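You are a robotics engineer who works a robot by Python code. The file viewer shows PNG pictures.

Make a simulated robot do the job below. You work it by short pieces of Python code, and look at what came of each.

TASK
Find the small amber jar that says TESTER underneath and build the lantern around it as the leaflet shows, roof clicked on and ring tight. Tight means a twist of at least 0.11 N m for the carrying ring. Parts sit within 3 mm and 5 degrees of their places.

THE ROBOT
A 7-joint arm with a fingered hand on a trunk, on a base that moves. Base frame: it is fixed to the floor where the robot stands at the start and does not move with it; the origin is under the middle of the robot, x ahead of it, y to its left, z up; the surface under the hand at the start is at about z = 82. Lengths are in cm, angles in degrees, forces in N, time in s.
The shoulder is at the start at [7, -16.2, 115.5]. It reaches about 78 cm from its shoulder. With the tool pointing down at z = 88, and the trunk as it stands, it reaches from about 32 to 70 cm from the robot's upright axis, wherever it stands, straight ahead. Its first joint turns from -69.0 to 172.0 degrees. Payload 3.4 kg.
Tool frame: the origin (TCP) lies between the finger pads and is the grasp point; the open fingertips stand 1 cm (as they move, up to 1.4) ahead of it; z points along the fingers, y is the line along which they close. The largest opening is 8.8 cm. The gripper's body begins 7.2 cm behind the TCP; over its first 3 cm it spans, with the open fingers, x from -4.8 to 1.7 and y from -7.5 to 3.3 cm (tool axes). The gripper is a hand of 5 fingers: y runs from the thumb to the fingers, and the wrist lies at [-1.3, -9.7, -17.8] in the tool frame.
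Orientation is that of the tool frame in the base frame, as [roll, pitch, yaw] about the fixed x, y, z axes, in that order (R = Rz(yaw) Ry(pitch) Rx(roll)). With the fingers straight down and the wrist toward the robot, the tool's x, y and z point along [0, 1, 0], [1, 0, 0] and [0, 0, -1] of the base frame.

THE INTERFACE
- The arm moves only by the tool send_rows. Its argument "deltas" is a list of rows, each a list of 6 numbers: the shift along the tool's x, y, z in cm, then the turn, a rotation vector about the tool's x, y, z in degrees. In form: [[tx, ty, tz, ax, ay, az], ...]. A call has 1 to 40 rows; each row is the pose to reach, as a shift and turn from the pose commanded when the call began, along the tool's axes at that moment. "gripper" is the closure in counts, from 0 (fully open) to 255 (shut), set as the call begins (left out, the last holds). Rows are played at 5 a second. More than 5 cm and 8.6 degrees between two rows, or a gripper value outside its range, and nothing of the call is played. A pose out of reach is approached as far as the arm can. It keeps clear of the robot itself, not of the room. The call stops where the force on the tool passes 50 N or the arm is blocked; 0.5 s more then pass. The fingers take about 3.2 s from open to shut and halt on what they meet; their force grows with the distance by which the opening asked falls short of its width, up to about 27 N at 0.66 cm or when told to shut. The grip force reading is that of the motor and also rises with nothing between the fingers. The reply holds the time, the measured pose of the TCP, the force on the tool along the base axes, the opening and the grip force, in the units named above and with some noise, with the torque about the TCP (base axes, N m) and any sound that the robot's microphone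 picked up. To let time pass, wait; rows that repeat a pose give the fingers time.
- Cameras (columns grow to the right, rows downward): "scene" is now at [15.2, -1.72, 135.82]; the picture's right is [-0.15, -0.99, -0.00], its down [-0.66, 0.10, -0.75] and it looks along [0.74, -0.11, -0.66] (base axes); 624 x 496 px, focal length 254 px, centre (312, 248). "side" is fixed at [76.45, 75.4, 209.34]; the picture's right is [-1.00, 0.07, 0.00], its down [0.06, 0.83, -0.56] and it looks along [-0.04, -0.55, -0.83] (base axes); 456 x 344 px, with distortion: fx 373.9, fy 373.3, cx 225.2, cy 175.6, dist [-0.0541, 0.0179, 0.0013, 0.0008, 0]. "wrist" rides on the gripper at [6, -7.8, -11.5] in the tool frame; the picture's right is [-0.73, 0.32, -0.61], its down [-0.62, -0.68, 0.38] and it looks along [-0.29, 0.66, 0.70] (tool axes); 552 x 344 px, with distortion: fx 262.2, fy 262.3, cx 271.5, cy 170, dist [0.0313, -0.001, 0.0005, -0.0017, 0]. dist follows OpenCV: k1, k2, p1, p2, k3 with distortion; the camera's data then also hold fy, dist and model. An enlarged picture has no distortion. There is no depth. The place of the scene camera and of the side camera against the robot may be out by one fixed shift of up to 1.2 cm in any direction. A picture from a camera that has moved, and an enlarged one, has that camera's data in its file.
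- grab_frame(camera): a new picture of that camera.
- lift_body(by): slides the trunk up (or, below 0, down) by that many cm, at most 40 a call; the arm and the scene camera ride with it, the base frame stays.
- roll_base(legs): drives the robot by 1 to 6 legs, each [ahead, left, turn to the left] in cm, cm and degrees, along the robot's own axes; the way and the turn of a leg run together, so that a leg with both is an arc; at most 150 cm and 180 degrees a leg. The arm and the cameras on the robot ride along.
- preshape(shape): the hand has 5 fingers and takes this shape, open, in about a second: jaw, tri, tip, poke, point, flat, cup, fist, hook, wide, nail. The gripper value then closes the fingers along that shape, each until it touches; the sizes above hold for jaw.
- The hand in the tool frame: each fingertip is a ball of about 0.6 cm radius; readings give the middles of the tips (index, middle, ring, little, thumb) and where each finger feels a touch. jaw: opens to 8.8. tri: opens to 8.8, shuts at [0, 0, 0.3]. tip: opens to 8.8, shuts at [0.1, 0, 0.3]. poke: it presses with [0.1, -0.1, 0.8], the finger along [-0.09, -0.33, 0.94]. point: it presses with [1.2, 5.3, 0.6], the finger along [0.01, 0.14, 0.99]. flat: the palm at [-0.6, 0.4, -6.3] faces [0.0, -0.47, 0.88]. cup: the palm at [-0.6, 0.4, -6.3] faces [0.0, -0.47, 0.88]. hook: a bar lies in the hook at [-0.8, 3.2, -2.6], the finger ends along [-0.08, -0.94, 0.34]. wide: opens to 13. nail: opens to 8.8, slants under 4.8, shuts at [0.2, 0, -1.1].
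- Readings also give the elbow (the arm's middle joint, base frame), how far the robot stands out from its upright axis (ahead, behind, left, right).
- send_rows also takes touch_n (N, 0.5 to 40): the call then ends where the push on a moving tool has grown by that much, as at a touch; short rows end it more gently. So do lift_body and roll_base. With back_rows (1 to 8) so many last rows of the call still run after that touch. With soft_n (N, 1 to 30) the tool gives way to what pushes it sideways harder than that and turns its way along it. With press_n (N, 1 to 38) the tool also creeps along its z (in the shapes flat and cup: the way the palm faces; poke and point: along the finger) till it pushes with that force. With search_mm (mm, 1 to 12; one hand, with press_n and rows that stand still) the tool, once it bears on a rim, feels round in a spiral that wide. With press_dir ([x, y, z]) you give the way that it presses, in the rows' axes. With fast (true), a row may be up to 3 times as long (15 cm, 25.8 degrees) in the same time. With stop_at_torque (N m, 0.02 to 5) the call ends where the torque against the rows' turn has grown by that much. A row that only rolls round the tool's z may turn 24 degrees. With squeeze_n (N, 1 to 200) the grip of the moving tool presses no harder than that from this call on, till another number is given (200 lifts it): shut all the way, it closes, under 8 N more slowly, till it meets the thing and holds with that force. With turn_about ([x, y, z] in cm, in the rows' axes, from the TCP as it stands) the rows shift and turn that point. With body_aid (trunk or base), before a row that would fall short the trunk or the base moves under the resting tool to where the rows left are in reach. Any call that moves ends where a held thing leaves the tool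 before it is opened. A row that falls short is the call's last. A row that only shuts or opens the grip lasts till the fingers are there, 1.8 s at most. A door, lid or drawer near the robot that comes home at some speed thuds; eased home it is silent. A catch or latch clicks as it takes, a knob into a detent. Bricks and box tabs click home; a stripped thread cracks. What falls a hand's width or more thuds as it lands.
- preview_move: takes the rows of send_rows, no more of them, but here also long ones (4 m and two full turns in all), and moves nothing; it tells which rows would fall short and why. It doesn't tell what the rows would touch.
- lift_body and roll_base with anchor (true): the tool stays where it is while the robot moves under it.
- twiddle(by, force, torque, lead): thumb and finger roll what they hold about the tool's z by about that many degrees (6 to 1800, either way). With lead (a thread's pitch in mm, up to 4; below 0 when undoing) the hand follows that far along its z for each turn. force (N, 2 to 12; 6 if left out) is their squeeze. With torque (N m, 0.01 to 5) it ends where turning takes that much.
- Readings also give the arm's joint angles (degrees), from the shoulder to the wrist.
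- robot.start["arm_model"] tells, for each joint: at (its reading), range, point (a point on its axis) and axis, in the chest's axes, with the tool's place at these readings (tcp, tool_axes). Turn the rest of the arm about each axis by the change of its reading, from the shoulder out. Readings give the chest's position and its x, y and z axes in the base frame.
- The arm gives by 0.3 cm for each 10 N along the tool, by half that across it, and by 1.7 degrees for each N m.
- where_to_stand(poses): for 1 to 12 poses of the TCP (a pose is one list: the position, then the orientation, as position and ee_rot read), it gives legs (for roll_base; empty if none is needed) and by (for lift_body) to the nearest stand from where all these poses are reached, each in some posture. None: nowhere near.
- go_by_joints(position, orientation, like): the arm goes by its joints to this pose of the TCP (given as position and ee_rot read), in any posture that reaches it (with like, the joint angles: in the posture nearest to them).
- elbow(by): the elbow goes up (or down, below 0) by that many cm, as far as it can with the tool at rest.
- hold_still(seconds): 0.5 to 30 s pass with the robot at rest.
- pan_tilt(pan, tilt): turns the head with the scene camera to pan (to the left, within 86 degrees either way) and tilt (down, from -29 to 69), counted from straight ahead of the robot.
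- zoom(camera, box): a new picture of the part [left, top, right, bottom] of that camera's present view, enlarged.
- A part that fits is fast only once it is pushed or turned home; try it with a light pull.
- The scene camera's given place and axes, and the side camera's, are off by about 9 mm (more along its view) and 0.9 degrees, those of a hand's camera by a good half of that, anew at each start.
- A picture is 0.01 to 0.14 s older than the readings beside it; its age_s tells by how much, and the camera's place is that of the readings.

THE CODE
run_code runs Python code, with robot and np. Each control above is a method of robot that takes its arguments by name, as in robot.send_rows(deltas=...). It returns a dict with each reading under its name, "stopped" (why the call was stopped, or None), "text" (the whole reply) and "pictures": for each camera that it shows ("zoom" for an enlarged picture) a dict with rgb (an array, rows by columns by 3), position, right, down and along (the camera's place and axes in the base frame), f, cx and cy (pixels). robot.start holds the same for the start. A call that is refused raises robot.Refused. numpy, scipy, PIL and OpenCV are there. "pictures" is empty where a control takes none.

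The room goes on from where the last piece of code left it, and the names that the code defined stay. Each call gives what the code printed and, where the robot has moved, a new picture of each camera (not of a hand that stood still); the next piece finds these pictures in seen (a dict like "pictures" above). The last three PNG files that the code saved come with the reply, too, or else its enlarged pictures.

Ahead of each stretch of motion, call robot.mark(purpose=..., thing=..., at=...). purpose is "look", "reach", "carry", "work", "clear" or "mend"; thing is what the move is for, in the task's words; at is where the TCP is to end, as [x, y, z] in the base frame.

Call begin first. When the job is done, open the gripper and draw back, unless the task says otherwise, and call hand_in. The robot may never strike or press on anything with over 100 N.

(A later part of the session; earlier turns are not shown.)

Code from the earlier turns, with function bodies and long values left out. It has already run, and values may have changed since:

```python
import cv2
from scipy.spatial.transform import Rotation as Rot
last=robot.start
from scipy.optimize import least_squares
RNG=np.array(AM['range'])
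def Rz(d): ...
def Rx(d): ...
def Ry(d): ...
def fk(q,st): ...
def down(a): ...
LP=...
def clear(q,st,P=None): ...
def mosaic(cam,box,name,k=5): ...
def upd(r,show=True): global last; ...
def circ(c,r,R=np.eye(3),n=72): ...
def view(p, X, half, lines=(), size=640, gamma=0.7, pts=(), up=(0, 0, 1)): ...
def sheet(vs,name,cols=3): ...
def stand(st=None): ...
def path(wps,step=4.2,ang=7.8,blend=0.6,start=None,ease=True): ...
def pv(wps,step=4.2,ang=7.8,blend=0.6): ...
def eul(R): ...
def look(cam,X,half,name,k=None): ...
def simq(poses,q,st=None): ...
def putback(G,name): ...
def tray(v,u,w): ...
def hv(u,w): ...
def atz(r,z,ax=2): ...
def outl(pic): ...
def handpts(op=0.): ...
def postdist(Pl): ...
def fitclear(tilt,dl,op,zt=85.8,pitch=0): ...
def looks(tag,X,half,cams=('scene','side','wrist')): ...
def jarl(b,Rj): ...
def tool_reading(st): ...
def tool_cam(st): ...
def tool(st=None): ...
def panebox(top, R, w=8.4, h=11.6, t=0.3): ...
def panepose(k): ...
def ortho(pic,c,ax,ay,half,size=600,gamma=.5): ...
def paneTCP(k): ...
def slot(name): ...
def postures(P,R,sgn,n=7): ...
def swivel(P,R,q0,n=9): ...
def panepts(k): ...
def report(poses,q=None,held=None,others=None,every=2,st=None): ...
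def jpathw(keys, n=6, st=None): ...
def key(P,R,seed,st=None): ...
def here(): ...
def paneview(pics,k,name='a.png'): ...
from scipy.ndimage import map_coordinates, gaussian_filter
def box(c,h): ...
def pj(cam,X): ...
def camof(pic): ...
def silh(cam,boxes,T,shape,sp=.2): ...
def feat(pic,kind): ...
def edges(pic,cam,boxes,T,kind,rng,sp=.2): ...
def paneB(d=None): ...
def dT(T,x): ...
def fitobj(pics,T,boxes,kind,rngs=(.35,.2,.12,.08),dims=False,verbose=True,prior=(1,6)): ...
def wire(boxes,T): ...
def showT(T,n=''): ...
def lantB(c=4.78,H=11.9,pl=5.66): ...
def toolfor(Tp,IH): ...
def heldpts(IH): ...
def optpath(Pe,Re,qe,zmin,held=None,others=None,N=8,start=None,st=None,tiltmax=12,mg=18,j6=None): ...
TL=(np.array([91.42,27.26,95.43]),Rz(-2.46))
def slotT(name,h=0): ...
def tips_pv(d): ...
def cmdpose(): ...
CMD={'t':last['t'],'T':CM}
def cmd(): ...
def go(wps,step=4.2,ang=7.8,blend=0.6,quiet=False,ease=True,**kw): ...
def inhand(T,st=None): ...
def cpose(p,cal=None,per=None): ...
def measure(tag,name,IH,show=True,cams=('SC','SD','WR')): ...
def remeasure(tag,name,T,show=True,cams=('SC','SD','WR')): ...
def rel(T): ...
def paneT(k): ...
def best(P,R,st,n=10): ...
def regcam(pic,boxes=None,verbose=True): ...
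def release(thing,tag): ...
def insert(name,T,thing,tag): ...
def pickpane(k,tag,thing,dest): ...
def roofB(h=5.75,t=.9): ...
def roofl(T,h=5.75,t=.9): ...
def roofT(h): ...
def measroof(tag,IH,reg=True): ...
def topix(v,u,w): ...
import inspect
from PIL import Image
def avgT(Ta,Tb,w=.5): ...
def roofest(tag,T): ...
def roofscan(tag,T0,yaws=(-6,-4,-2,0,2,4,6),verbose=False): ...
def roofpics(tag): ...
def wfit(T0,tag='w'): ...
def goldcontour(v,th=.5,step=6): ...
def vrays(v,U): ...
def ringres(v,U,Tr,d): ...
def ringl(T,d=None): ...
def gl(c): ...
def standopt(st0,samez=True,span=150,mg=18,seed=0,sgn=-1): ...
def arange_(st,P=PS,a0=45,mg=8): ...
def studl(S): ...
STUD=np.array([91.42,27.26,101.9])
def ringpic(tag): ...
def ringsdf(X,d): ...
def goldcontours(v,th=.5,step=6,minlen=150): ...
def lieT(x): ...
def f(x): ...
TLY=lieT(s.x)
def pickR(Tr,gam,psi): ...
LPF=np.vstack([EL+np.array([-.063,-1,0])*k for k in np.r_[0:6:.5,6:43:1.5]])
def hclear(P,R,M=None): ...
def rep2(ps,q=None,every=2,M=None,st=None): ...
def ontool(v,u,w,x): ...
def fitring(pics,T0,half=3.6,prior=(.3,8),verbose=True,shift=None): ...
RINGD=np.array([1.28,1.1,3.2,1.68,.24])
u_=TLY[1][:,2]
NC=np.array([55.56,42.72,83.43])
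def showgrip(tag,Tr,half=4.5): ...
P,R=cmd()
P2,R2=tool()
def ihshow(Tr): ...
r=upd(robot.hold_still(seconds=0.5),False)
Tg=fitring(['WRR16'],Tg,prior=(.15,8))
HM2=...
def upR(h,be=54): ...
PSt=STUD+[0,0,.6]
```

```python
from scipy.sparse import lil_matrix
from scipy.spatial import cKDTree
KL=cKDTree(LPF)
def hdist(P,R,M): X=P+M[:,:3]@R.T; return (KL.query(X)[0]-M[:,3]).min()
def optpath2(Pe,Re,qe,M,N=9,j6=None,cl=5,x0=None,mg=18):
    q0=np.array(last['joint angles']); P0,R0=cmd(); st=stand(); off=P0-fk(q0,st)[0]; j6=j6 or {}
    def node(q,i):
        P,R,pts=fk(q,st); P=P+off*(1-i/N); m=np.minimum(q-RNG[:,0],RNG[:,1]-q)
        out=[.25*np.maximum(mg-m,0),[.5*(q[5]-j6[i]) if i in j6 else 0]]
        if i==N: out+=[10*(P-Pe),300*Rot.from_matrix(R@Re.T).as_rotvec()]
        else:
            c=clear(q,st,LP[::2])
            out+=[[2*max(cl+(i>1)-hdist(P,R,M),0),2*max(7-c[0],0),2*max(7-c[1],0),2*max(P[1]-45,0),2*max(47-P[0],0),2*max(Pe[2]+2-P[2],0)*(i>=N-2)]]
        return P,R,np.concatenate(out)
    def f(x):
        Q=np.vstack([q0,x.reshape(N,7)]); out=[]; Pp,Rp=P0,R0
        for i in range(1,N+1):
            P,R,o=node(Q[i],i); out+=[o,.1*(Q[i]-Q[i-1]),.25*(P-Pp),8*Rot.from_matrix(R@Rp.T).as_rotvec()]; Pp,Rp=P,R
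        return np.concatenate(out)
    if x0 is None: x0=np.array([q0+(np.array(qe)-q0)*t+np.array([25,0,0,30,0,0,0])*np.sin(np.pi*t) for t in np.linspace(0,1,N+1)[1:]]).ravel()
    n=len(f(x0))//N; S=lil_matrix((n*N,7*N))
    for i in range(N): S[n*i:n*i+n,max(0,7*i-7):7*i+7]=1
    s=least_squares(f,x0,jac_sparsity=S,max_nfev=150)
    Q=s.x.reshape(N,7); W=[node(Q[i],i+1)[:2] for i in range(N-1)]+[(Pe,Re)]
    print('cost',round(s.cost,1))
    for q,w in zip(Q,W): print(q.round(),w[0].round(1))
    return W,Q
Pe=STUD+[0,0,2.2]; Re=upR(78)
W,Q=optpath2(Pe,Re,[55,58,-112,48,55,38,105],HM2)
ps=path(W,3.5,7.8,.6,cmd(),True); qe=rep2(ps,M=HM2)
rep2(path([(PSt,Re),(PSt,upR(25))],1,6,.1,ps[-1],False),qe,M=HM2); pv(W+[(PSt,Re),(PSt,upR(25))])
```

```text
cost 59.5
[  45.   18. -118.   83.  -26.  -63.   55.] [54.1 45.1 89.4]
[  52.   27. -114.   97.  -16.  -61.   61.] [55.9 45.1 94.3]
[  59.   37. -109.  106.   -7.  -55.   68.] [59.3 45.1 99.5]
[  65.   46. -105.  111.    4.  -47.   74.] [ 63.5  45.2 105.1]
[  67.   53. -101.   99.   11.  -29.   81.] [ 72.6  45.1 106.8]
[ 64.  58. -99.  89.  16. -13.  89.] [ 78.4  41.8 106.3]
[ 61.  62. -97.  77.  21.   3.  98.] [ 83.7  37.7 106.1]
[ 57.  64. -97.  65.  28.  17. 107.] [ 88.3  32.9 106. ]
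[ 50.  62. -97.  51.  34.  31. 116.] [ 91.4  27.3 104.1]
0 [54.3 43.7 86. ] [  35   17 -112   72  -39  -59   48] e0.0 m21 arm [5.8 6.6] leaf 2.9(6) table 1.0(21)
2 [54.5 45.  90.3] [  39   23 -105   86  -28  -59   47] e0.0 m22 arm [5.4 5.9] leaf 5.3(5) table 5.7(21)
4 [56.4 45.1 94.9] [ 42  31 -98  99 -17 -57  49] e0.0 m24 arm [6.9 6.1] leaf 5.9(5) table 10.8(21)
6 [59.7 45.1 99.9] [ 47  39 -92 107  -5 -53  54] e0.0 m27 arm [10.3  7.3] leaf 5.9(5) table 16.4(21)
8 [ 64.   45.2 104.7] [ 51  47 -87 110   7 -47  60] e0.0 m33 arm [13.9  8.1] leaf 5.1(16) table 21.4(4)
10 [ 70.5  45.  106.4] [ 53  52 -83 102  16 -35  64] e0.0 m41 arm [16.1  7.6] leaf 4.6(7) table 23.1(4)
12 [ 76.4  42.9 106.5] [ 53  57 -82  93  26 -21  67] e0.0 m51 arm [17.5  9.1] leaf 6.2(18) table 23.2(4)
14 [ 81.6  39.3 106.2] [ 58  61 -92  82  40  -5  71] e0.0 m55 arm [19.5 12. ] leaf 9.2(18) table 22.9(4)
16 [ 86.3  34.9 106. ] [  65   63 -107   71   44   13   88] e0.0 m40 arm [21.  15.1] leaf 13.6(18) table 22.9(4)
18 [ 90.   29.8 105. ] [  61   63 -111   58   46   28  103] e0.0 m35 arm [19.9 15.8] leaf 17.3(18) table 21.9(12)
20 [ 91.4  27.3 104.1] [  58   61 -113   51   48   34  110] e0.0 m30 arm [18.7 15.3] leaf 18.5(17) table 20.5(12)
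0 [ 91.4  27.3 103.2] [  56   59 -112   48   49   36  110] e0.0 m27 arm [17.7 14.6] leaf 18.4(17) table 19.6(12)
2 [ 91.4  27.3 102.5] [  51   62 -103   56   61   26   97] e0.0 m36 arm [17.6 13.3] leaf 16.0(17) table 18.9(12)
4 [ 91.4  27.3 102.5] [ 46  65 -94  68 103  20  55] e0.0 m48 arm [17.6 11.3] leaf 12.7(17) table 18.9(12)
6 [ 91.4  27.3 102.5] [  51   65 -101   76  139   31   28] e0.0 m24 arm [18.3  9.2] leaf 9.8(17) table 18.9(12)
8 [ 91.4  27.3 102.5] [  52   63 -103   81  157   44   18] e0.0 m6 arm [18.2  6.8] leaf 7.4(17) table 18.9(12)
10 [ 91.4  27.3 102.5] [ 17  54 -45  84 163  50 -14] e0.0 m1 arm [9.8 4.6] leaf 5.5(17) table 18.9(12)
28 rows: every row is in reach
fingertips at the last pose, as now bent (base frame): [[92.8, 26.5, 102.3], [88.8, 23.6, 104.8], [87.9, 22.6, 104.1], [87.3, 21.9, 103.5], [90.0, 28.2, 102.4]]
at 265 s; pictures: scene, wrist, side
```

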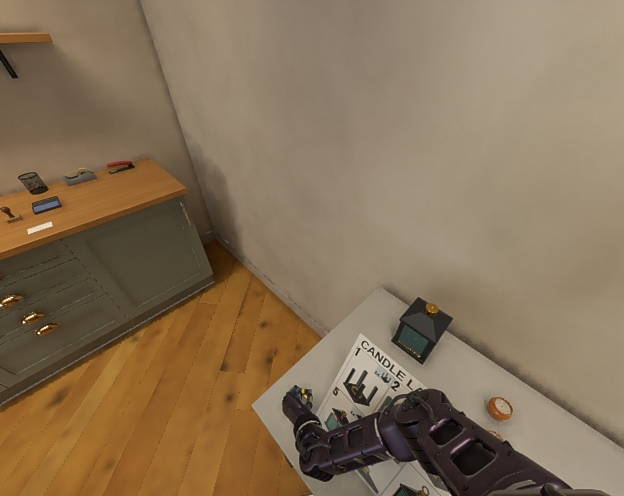

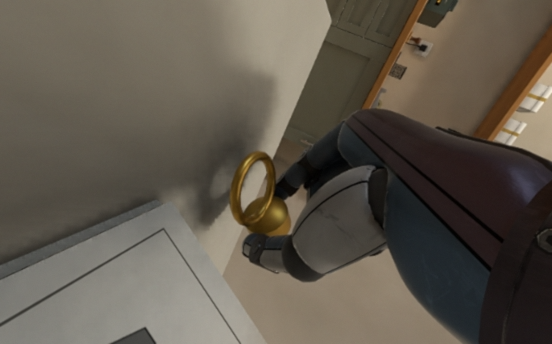

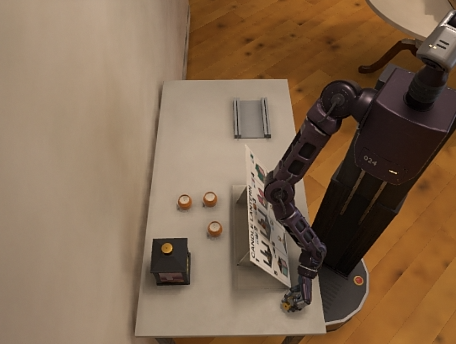

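```python
robot.mark(purpose='carry',thing='carrying ring',at=PSt.round(1).tolist())
W[-1]=(Pe,upR(80))
r=go(W,step=2.8,ang=6.5)
P,R=tool(); 
mosaic('wrist',[205,130,325,260],'WRR17',5)
Tg=(P+R@(R2.T@(Tg[0]-P2)),R@R2.T@Tg[1])
Tg=fitring(['WRR17'],Tg,prior=(.15,8),half=3.2); ihshow(Tg); print(Tg[0],Tg[1][:,2])
def showstud(tag,Tr,half=5,take=True):
    c=STUD+[0,0,1.5]
    if take:
        looks(tag,TL[0]+[0,0,1],14,('scene','side')); look('wrist',c,6,'WR'+tag,4)
    sheet([view(k+tag,c,half,ringl(Tr)+[(l,(0,255,255)) for l in studl(STUD)],size=650,gamma=.7) for k in('SC','SD','WR')],'a.png',3)
def studl(S): return [circ(S,.2),circ(S-[0,0,.9],.3),circ(S-[0,0,.9],1.7),circ(S-[0,0,3.1],1.7)]
showstud('R18',Tg)
```

```text
t: 270.4
position: [91.47, 27.31, 103.92]
ee_rot: [179.7, -54.1, 112.5]
ft_force: [-0.3, -1.1, -0.6]
ft_torque: [0.0, -0.01, 0.03]
opening: 2.16
finger_force: 8.5
fingertips: [[0.04, 1.58, 0.36], [-0.82, -0.19, -4.88], [-2.06, -0.49, -5.48], [-3.07, -0.53, -5.88], [0.01, -1.67, 0.22]]
touch: [[-0.03, 1.19, 0.3], -, -, -, [0.1, -1.28, 0.18]]
joint angles: [59.4, 60.4, -116.2, 49.1, 48.8, 36.9, 110.5]
elbow: [70.66, 3.27, 132.14]
joints allow a turn about the tool's z of: [40.0, -20.0]
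robot x, y, heading: [24.88, 13.02, 50.3]
chest position: [25.33, 12.94, 142.14]
stopped: None | leaflet clearance [18.7 15.6 19.5 19.  19.4]
fit [ -0.45  -0.59   0.36  10.88 -10.39   1.42] n 258 mad 0.081
in hand: nut mid [ 0.38 -0.03 -0.27] axis [0.701, -0.265, -0.662] gamma 46.7 loop dir [ 0.13  0.96 -0.25]
[ 91.55  27.42 103.86] [-0.2  -0.22  0.96]
at 270 s; pictures: scene, wrist, side, a.png
```

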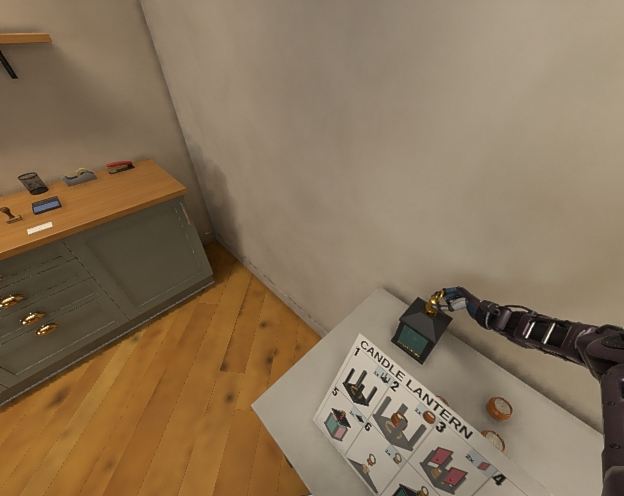

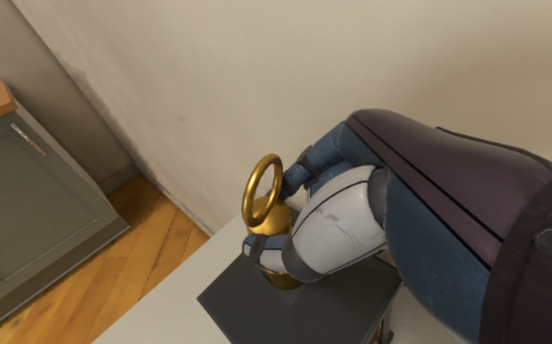

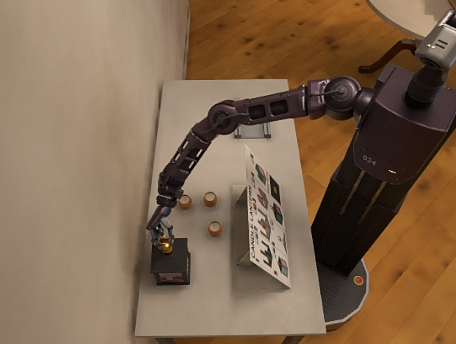

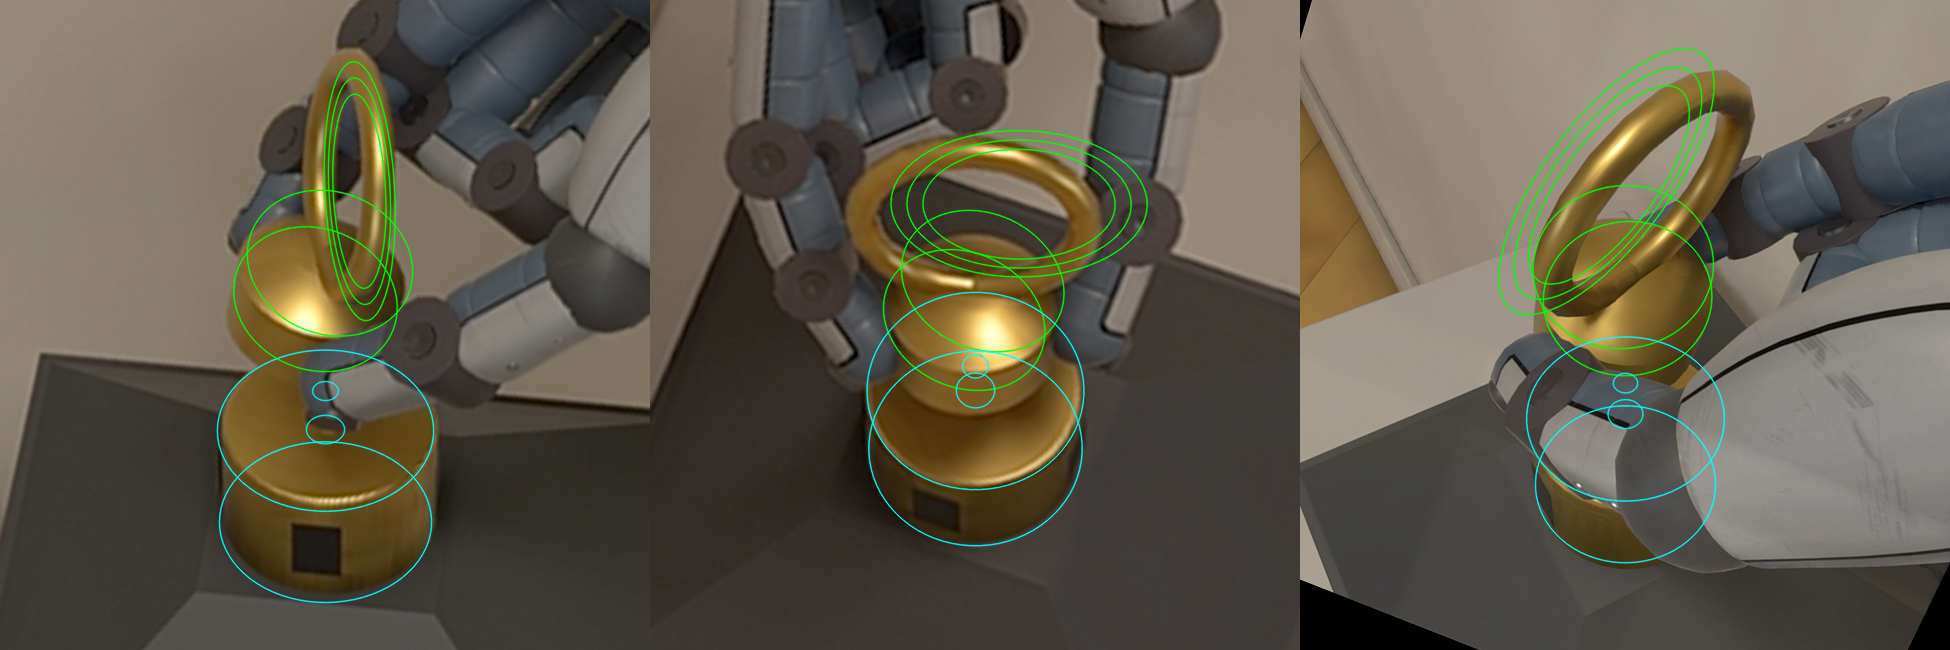

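```python
def goldmap(v):
    if 'G' not in v:
        I=gaussian_filter((255*(v['rgb']/255.)**(1/.7)).astype(np.float32),(1,1,0)); v['G']=(I[...,1]-I[...,2])/(I.sum(2)+15)*4
    return v['G']
def cylsil(o,r,z0,z1,n=60):
    t=np.linspace(0,2*np.pi,n,endpoint=False); D=np.c_[np.cos(t),np.sin(t),0*t]; w=o[:2]/np.linalg.norm(o[:2]); far=D[:,:2]@w<0
    X=D*r; X[:,2]=np.where(far,z1,z0); Tn=np.c_[-D[:,1],D[:,0],0*t]; N=D
    for s in(1,-1):
        d=s*np.array([-w[1],w[0],0]); zz=np.linspace(z0,z1,8)[1:-1]
        X=np.vstack([X,d*r+zz[:,None]*[0,0,1]]); N=np.vstack([N,np.tile(d,(6,1))]); Tn=np.vstack([Tn,np.tile([0,0,1.],(6,1))])
    return X,N,Tn
def ringsil(o,d):
    rc,hc,hz,Rm,rm=d; t=np.radians(np.arange(-60,241,4.)); c=np.c_[Rm*np.cos(t),0*t,hz+Rm*np.sin(t)]; Tn=np.c_[-np.sin(t),0*t,np.cos(t)]
    w=c-o; n=np.cross(Tn,w); n/=np.linalg.norm(n,axis=1)[:,None]; X,N,T2=cylsil(o,rc,0,hc)
    return np.vstack([c+rm*n,c-rm*n,X]),np.vstack([n,-n,N]),np.vstack([Tn,Tn,T2])
def vproj(v,X):
    Y=X-v['position']; z=Y@v['along']; return np.c_[Y@v['right']/z*v['f']+v['cx'],Y@v['down']/z*v['f']+v['cy']]
def vsil(v,Tr,fn):
    X,N,Tn=fn((v['position']-Tr[0])@Tr[1]); w=lambda A:vproj(v,Tr[0]+A@Tr[1].T)
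    U=w(X); t=w(X+.01*Tn)-U; n=np.c_[-t[:,1],t[:,0]]; n/=np.linalg.norm(n,axis=1)[:,None]; n*=np.sign((n*(w(X+.01*N)-U)).sum(1))[:,None]
    return U,n
def vedge(v,U,n,rng):
    s=np.arange(-rng-6,rng+6.01,.5); Q=U[:,None]+n[:,None]*s[None,:,None]; V=map_coordinates(goldmap(v),[Q[...,1],Q[...,0]],order=1,mode='nearest')
    G=V[:,:-12]-V[:,12:]; G[:,:6]=-9; G[:,-6:]=-9; j=G.argmax(1); i=np.arange(len(j)); vin=V[i,j-4]; vo=V[i,j+16]
    ok=(j>6)&(j<G.shape[1]-7)&(vin>.62)&(vo<.45)&(vin-vo>.3)
    return ok,U+n*s[6:-6][j][:,None]
def fitstud(tag,T0,cams=('SC','SD','WR'),dims=False,knob=True,half=5.5,c=None,prior=(1,30)):
    c=STUD+[0,0,1.5] if c is None else c
    vv=[view(k+tag,c,half,size=700) for k in cams]; sc=350/half; x=np.zeros(6+2*len(vv)+6); TK=(STUD,np.eye(3))
    mk=lambda x:(T0[0]+x[:3],Rot.from_rotvec(np.radians(x[3:6])).as_matrix()@T0[1])
    def sil(x,i):
        o=x[6+2*i:8+2*i]*sc; U,n=vsil(vv[i],mk(x),lambda o:ringsil(o,RINGD+x[-6:-1]))
        if knob: U2,n2=vsil(vv[i],TK,lambda o:cylsil(o,1.68+x[-1],-3.1,-.95,90)); U=np.vstack([U,U2]); n=np.vstack([n,n2])
        return U+o,n
    for rg in(.4,.25,.15,.1,.07):
        E=[]
        for i,v in enumerate(vv): U,n=sil(x,i); E.append(vedge(v,U,n,rg*sc)+(n,))
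        def f(x): return np.concatenate([((sil(x,i)[0]-e[1])*e[2]).sum(1)[e[0]]/sc for i,e in enumerate(E)]+[x[:3]*.02/prior[0],x[3:6]*.02/prior[1],x[6:-6]*(.05 if knob else .3),x[-6:]*(.1 if dims else 30)])
        s=least_squares(f,x,loss='soft_l1',f_scale=.015+rg*.1); x=s.x
    Tr=mk(x); u=Tr[1][:,2]
    print('nut bottom - stud top',(Tr[0]-STUD).round(3).tolist(),'tilt',np.degrees(u[:2]).round(1),'loop heading %.1f'%np.degrees(np.arctan2(Tr[1][1,0],Tr[1][0,0])),'| n',[int(e[0].sum()) for e in E],'mad %.3f'%np.median(np.abs(s.fun)),'off',x[6:-6].round(2),x[-6:].round(3) if dims else '')
    out=[]
    for i,v in enumerate(vv):
        im=v['rgb'].copy(); U,n=sil(x,i)
        for p,k in zip(U,E[i][0]): cv2.circle(im,(int(p[0]*16),int(p[1]*16)),20,(0,255,0) if k else (255,0,0),-1,cv2.LINE_AA,4)
        out.append({'rgb':im})
    sheet(out,'a.png',3); return Tr
Mh=np.c_[[-.06,.99,-.13],[0,0,0],[.8,-.031,-.599]]; Mh[:,1]=np.cross(Mh[:,2],Mh[:,0]); Mh=Rot.from_matrix(Mh).as_matrix()
Tg=(P+R@(np.array([.07,.05,.2])-.55*Mh[:,2]),R@Mh)
Tg=fitstud('R18',Tg,dims=True); ihshow(Tg)
_=fitstud('R18',Tg,('SC','SD')); _=fitstud('R18',Tg)
```

```text
nut bottom - stud top [-0.048, 0.18, 2.075] tilt [ 5.6 -1.6] loop heading 2.6 | n [121, 78, 102] mad 0.012 off [ 0.07 -0.11 -0.02 -0.    0.06  0.14] [ 0.01 -0.58 -0.63 -0.13 -0.02 -0.03]
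in hand: nut mid [ 0.56  0.   -0.25] axis [0.769, 0.082, -0.634] gamma 50.5 loop dir [-0.28  0.94 -0.21]
nut bottom - stud top [-0.065, 0.254, 1.415] tilt [ 4.4 -2.6] loop heading 0.3 | n [109, 72] mad 0.012 off [ 0.07 -0.12  0.02 -0.05] 
nut bottom - stud top [-0.035, 0.311, 1.674] tilt [ 1.5 -3.5] loop heading 0.3 | n [94, 78, 60] mad 0.016 off [ 0.06 -0.13  0.02 -0.05  0.1   0.13]
at 270 s; pictures: none, as the robot has not moved
```

```python
def sheet(vs,name,cols=3):
    ims=[v['rgb'] for v in vs]; cols=min(cols,len(ims))
    while len(ims)%cols: ims.append(np.zeros_like(ims[0]))
    im=Image.fromarray(np.vstack([np.hstack(ims[i:i+cols]) for i in range(0,len(ims),cols)])); im.thumbnail((1980,1980)); im.save(name)
src=inspect.getsource(fitstud).replace("x[-6:]*(.1 if dims else 30)","x[-6:]*(np.array([.1,30,.1,.1,.1,.1]) if dims else 30)")
exec(src)
Tg=(P+R@(np.array([.07,.05,.2])-.55*Mh[:,2]),R@Mh)
Tg=fitstud('R18',Tg,dims=True); ihshow(Tg)
```

```text
nut bottom - stud top [-0.122, 0.256, 1.476] tilt [ 6.1 -2.6] loop heading 2.1 | n [127, 69, 92] mad 0.011 off [ 0.07 -0.11 -0.02 -0.01  0.06  0.12] [-0.   -0.   -0.07 -0.15 -0.03 -0.02]
in hand: nut mid [ 0.13 -0.04  0.17] axis [0.756, 0.085, -0.649] gamma 49.4 loop dir [-0.29  0.93 -0.21]
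at 270 s; pictures: a.png
```

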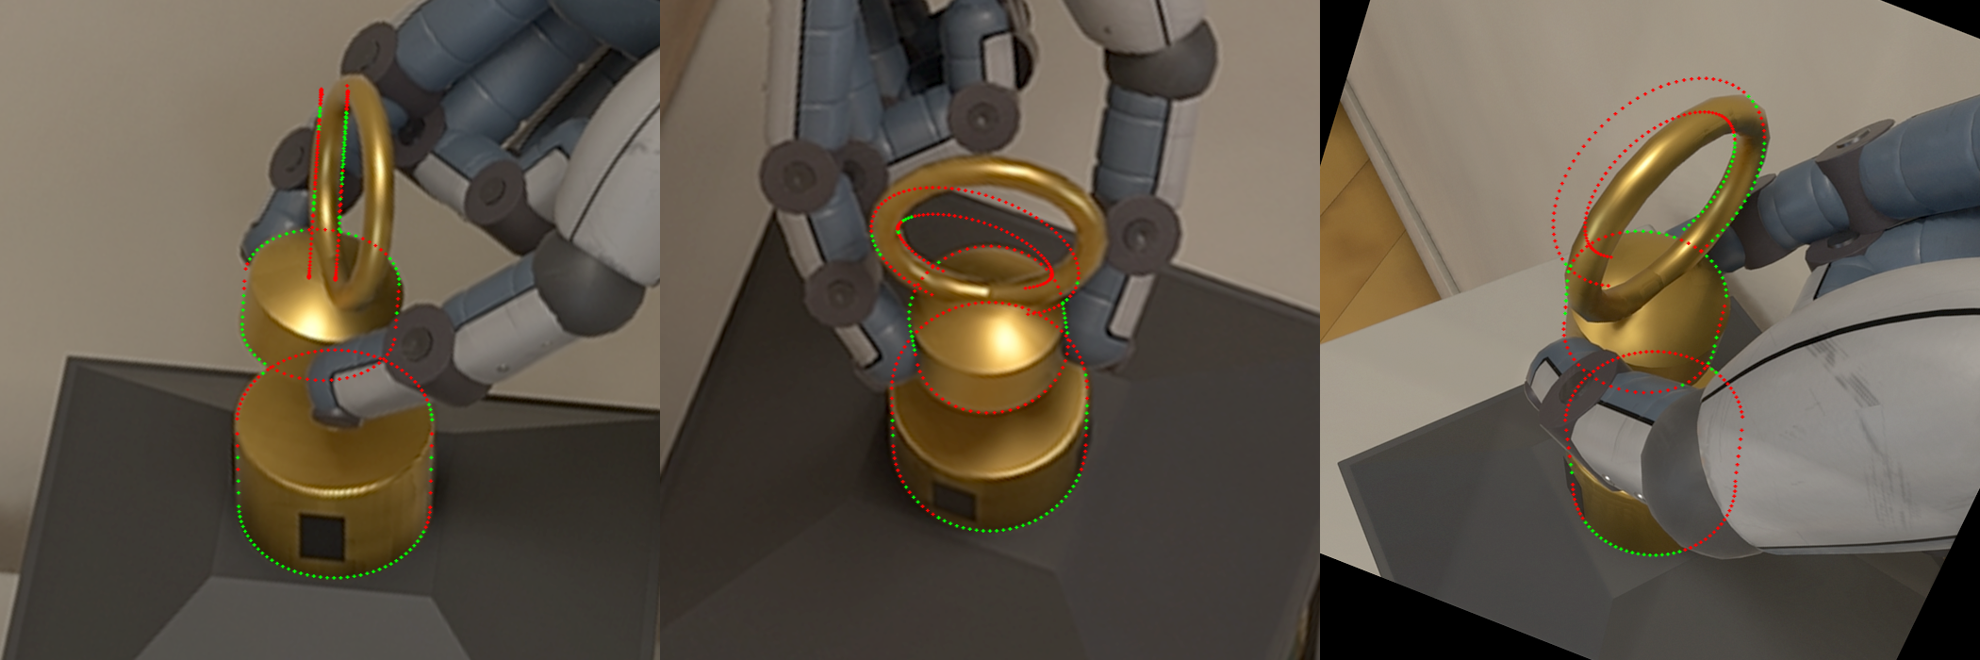

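```python
T0=(STUD+[-.05,.25,1.5],Rx(3)@Rz(17))
Tg=fitstud('R18',T0,dims=True); ihshow(Tg)
```

```text
nut bottom - stud top [-0.038, 0.24, 1.435] tilt [-0.2 -0.4] loop heading 9.0 | n [90, 85, 48] mad 0.010 off [ 0.07 -0.11 -0.01 -0.02  0.06  0.13] [-0.01 -0.    0.93  0.02  0.02 -0.02]
in hand: nut mid [ 0.09 -0.01  0.19] axis [0.807, -0.003, -0.591] gamma 53.8 loop dir [-0.13  0.97 -0.19]
at 270 s; pictures: a.png
```

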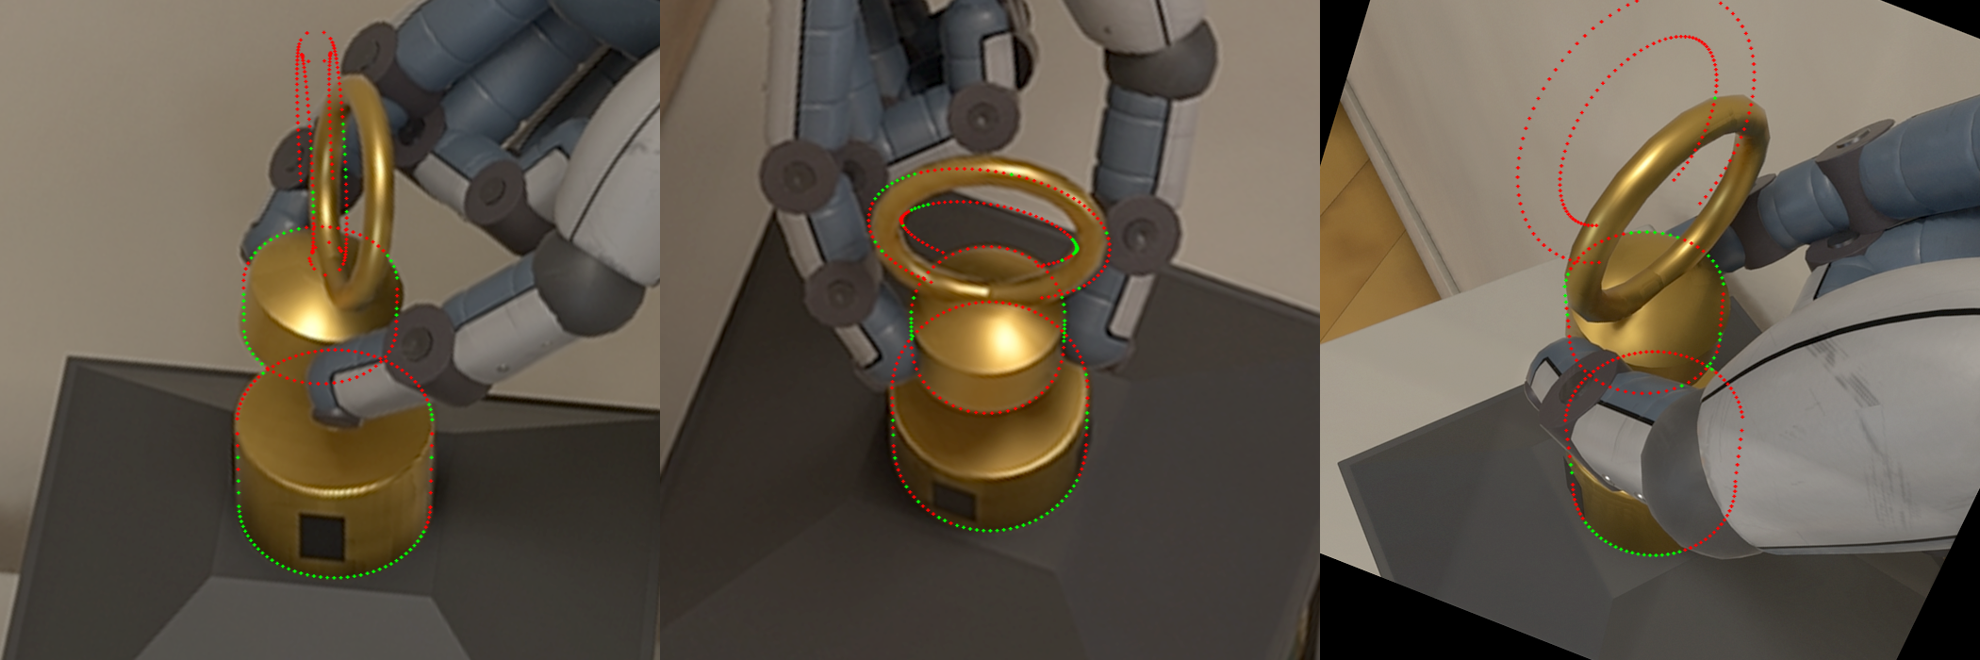

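```python
T0=(STUD+[-.08,.35,1.45],Rx(11)@Rz(17))
Tg=fitstud('R18',T0); Tg=fitstud('R18',Tg,dims=True); ihshow(Tg)
```

```text
nut bottom - stud top [-0.019, 0.332, 1.307] tilt [  2.4 -11. ] loop heading 14.6 | n [155, 141, 161] mad 0.011 off [ 0.07 -0.13  0.   -0.04  0.05  0.11] 
nut bottom - stud top [-0.036, 0.322, 1.347] tilt [  3.1 -10.9] loop heading 14.8 | n [161, 147, 160] mad 0.011 off [ 0.07 -0.12  0.   -0.05  0.04  0.11] [ 0.   -0.   -0.06  0.01 -0.01 -0.  ]
in hand: nut mid [-0.    0.01  0.22] axis [0.679, -0.019, -0.733] gamma 42.8 loop dir [-0.08  0.99 -0.1 ]
at 270 s; pictures: a.png
```

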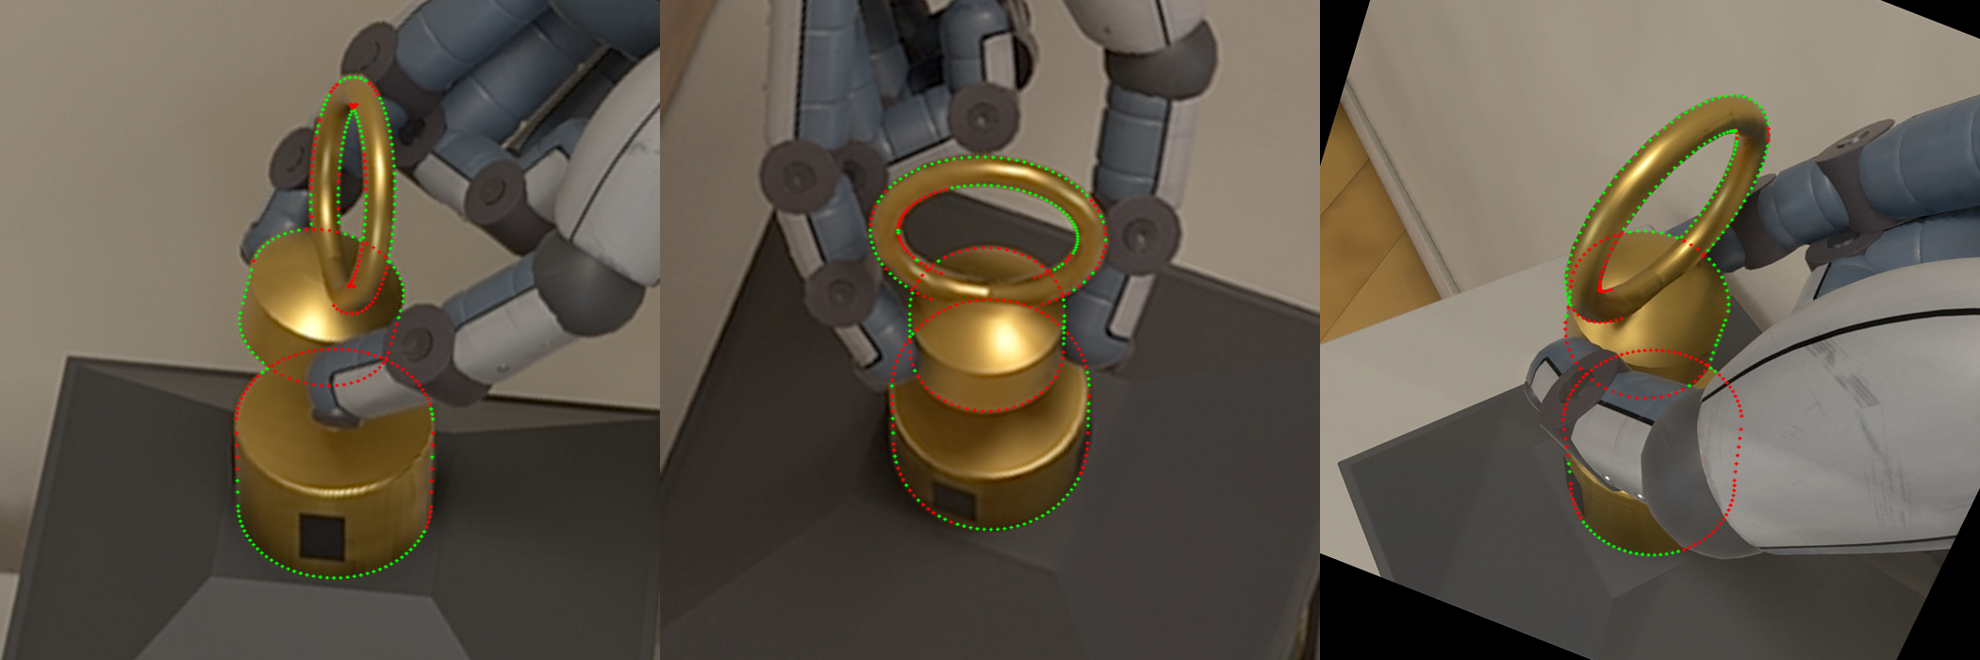

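```python
RINGD=np.array([1.28,1.1,3.16,1.69,.23])
Tg=fitstud('R18',Tg)
IHG=rel(Tg); Rq=Ry(-1.7); cm=IHG[0]+IHG[1]@[0,0,.5]
M_=Rq@IHG[1]; print('gamma',np.degrees(np.arctan2(M_[0,2],-M_[2,2])))
IHG=(cm-M_@[0,0,.5],M_)
def ringT(h,yaw): return (STUD+[0,0,h],Rz(yaw))
for y0 in(30,35,40):
    ps=path([toolfor(ringT(.3,y0),IHG),toolfor(ringT(-.6,y0),IHG)],1,5,.1,cmd(),False); qe=rep2(ps,M=HM2,every=50)
rep2([toolfor(ringT(-.3,y),IHG) for y in np.arange(35,-70,-5)],qe,M=HM2)
pv([toolfor(ringT(.3,30),IHG),toolfor(ringT(-.6,30),IHG),toolfor(ringT(-.6,-50),IHG)])
```

```text
nut bottom - stud top [-0.033, 0.322, 1.332] tilt [  2.9 -10.9] loop heading 14.7 | n [159, 144, 160] mad 0.010 off [ 0.07 -0.12 -0.   -0.05  0.04  0.11] 
gamma 44.4539022173084
0 [ 91.4  27.2 103.9] [  61   58 -120   44   44   41  115] e0.0 m23 arm [18.5 16.1] leaf 19.5(18) table 20.5(12)
4 [ 91.5  27.1 102.2] [  55   45 -123   13   31   58  127] e0.1 m-7 arm [13.4 13.5] leaf 20.3(18) table 19.3(0)
0 [ 91.4  27.2 103.9] [  61   58 -120   43   44   42  116] e0.0 m22 arm [18.4 16.1] leaf 19.5(18) table 20.5(12)
5 [ 91.5  27.1 102.2] [  55   44 -123   12   29   62  126] e1.2 m-8 arm [13.5 13.7] leaf 21.0(18) table 19.3(0)
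0 [ 91.4  27.2 103.9] [  60   57 -120   42   44   42  116] e0.0 m22 arm [18.2 16. ] leaf 19.6(18) table 20.5(12)
6 [ 91.5  27.1 102.2] [  56   45 -124   12   27   64  124] e2.2 m-8 arm [13.8 14.1] leaf 21.7(18) table 19.3(0)
0 [ 91.5  27.1 102.5] [  55   45 -123   12   28   62  126] e1.0 m-8 arm [13.7 13.9] leaf 21.1(18) table 19.6(0)
2 [ 91.4  27.1 102.5] [  61   54 -120   36   31   43  122] e0.0 m15 arm [17.6 16.3] leaf 19.6(18) table 19.6(0)
4 [ 91.4  27.1 102.5] [  61   61 -114   53   37   26  114] e0.0 m33 arm [19.5 16.1] leaf 18.3(18) table 19.6(0)
6 [ 91.4  27.1 102.5] [ 49  66 -92  64  49   9  98] e0.0 m44 arm [18.6 14.4] leaf 16.3(17) table 19.6(0)
8 [ 91.4  27.1 102.5] [ 20  63 -46  73  31 -10 102] e0.0 m52 arm [13.7 11.2] leaf 13.8(17) table 19.6(0)
10 [ 91.3  27.1 102.5] [ 10  56 -28  79  16 -24 112] e0.0 m56 arm [10.4  8.7] leaf 11.5(17) table 19.6(0)
12 [ 91.3  27.1 102.5] [  7  51 -21  83   5 -36 120] e0.0 m44 arm [8.  6.7] leaf 9.6(17) table 19.6(0)
14 [ 91.3  27.2 102.5] [  7  45 -18  85  -3 -48 126] e0.0 m33 arm [6.2 5.1] leaf 8.1(17) table 19.6(0)
16 [ 91.3  27.2 102.5] [  9  40 -16  86  -9 -58 130] e0.0 m22 arm [4.9 3.9] leaf 7.0(17) table 19.6(0)
18 [ 91.3  27.2 102.5] [ 12  33 -13  84 -16 -67 132] e0.0 m13 arm [4.  2.7] leaf 6.3(17) table 19.6(0)
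20 [ 91.3  27.2 102.5] [ 15  23  -6  80 -27 -73 131] e0.0 m8 arm [4.1 1.6] leaf 6.1(17) table 19.6(0)
15 rows: every row is in reach
fingertips at the last pose, as now bent (base frame): [[92.5, 26.3, 102.1], [88.5, 24.4, 105.3], [87.3, 23.5, 104.8], [86.6, 22.8, 104.4], [90.0, 28.4, 102.2]]
at 270 s; pictures: scene, wrist, side, a.png
```

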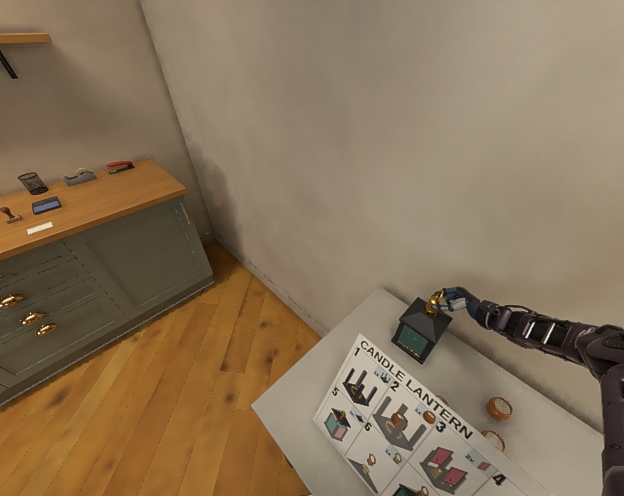

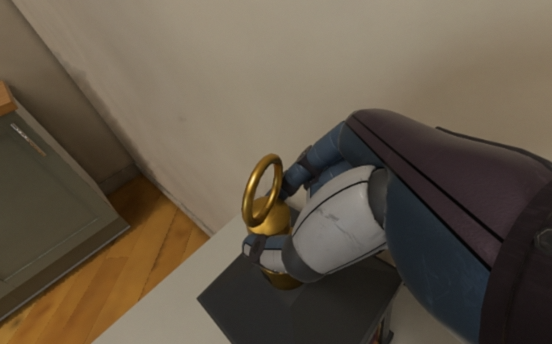

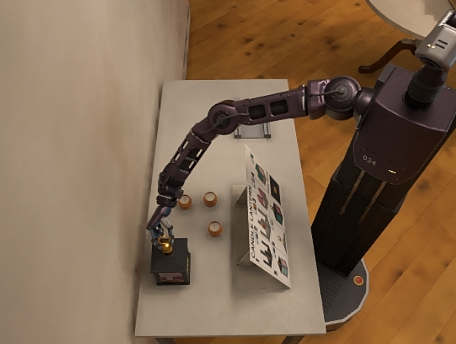

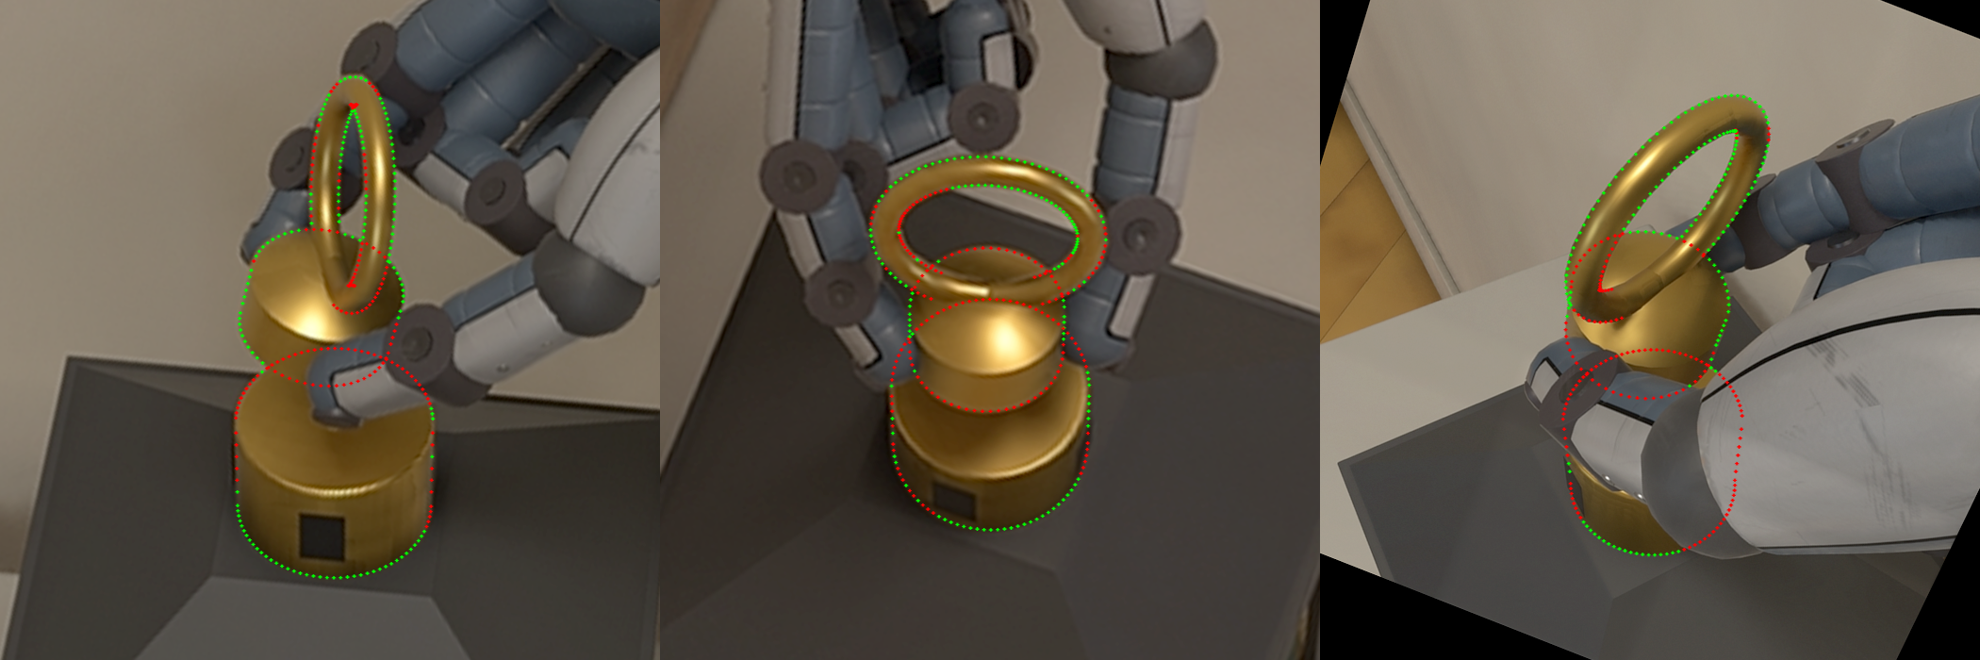

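```python
r=go([toolfor(ringT(.25,20),IHG)],step=.5,ang=3.5)
def measring(tag,IH,**kw):
    P,R=cmd(); looks(tag,STUD+[0,0,1.5],7.5,('scene','side')); look('wrist',STUD+[0,0,1.5],6,'WR'+tag,4)
    return fitstud(tag,(P+R@IH[0],R@IH[1]),**kw)
Tg=measring('R19',IHG); ihshow(Tg); _=fitstud('R19',Tg,('SC','SD')); Tg=fitstud('R19',Tg)
```

```text
t: 272.4
position: [91.51, 27.08, 103.04]
ee_rot: [-177.8, -44.3, 116.0]
ft_force: [0.1, 0.0, 0.0]
ft_torque: [0.01, 0.0, 0.0]
opening: 2.07
finger_force: 7.8
fingertips: [[0.11, 1.59, 0.34], [-0.82, -0.19, -4.88], [-2.06, -0.49, -5.48], [-3.07, -0.53, -5.88], [0.05, -1.69, 0.26]]
touch: [[-0.05, 1.16, 0.28], -, -, -, [0.12, -1.28, 0.27]]
joint angles: [66.2, 59.2, -124.1, 48.8, 38.5, 32.9, 115.6]
elbow: [71.44, 4.28, 133.55]
joints allow a turn about the tool's z of: [30.0, -20.0]
robot x, y, heading: [24.88, 13.02, 50.3]
chest position: [25.34, 12.95, 142.14]
stopped: None | leaflet clearance [20.1 17.3 21.  19.2 19.9]
nut bottom - stud top [-0.076, 0.07, 0.435] tilt [1.  0.2] loop heading 20.1 | n [130, 128, 164] mad 0.014 off [ 0.09 -0.14 -0.   -0.03  0.13 -0.01] 
in hand: nut mid [ 0.1  -0.02  0.32] axis [0.694, -0.01, -0.72] gamma 44.0 loop dir [-0.09  0.99 -0.1 ]
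nut bottom - stud top [-0.105, 0.059, 0.42] tilt [ 1. -0.] loop heading 19.7 | n [131, 130] mad 0.015 off [ 0.08 -0.14 -0.03 -0.02] 
nut bottom - stud top [-0.077, 0.067, 0.437] tilt [1.2 0.2] loop heading 20.1 | n [129, 130, 164] mad 0.014 off [ 0.09 -0.14 -0.01 -0.02  0.13 -0.01]
at 272 s; pictures: scene, wrist, side, a.png
```

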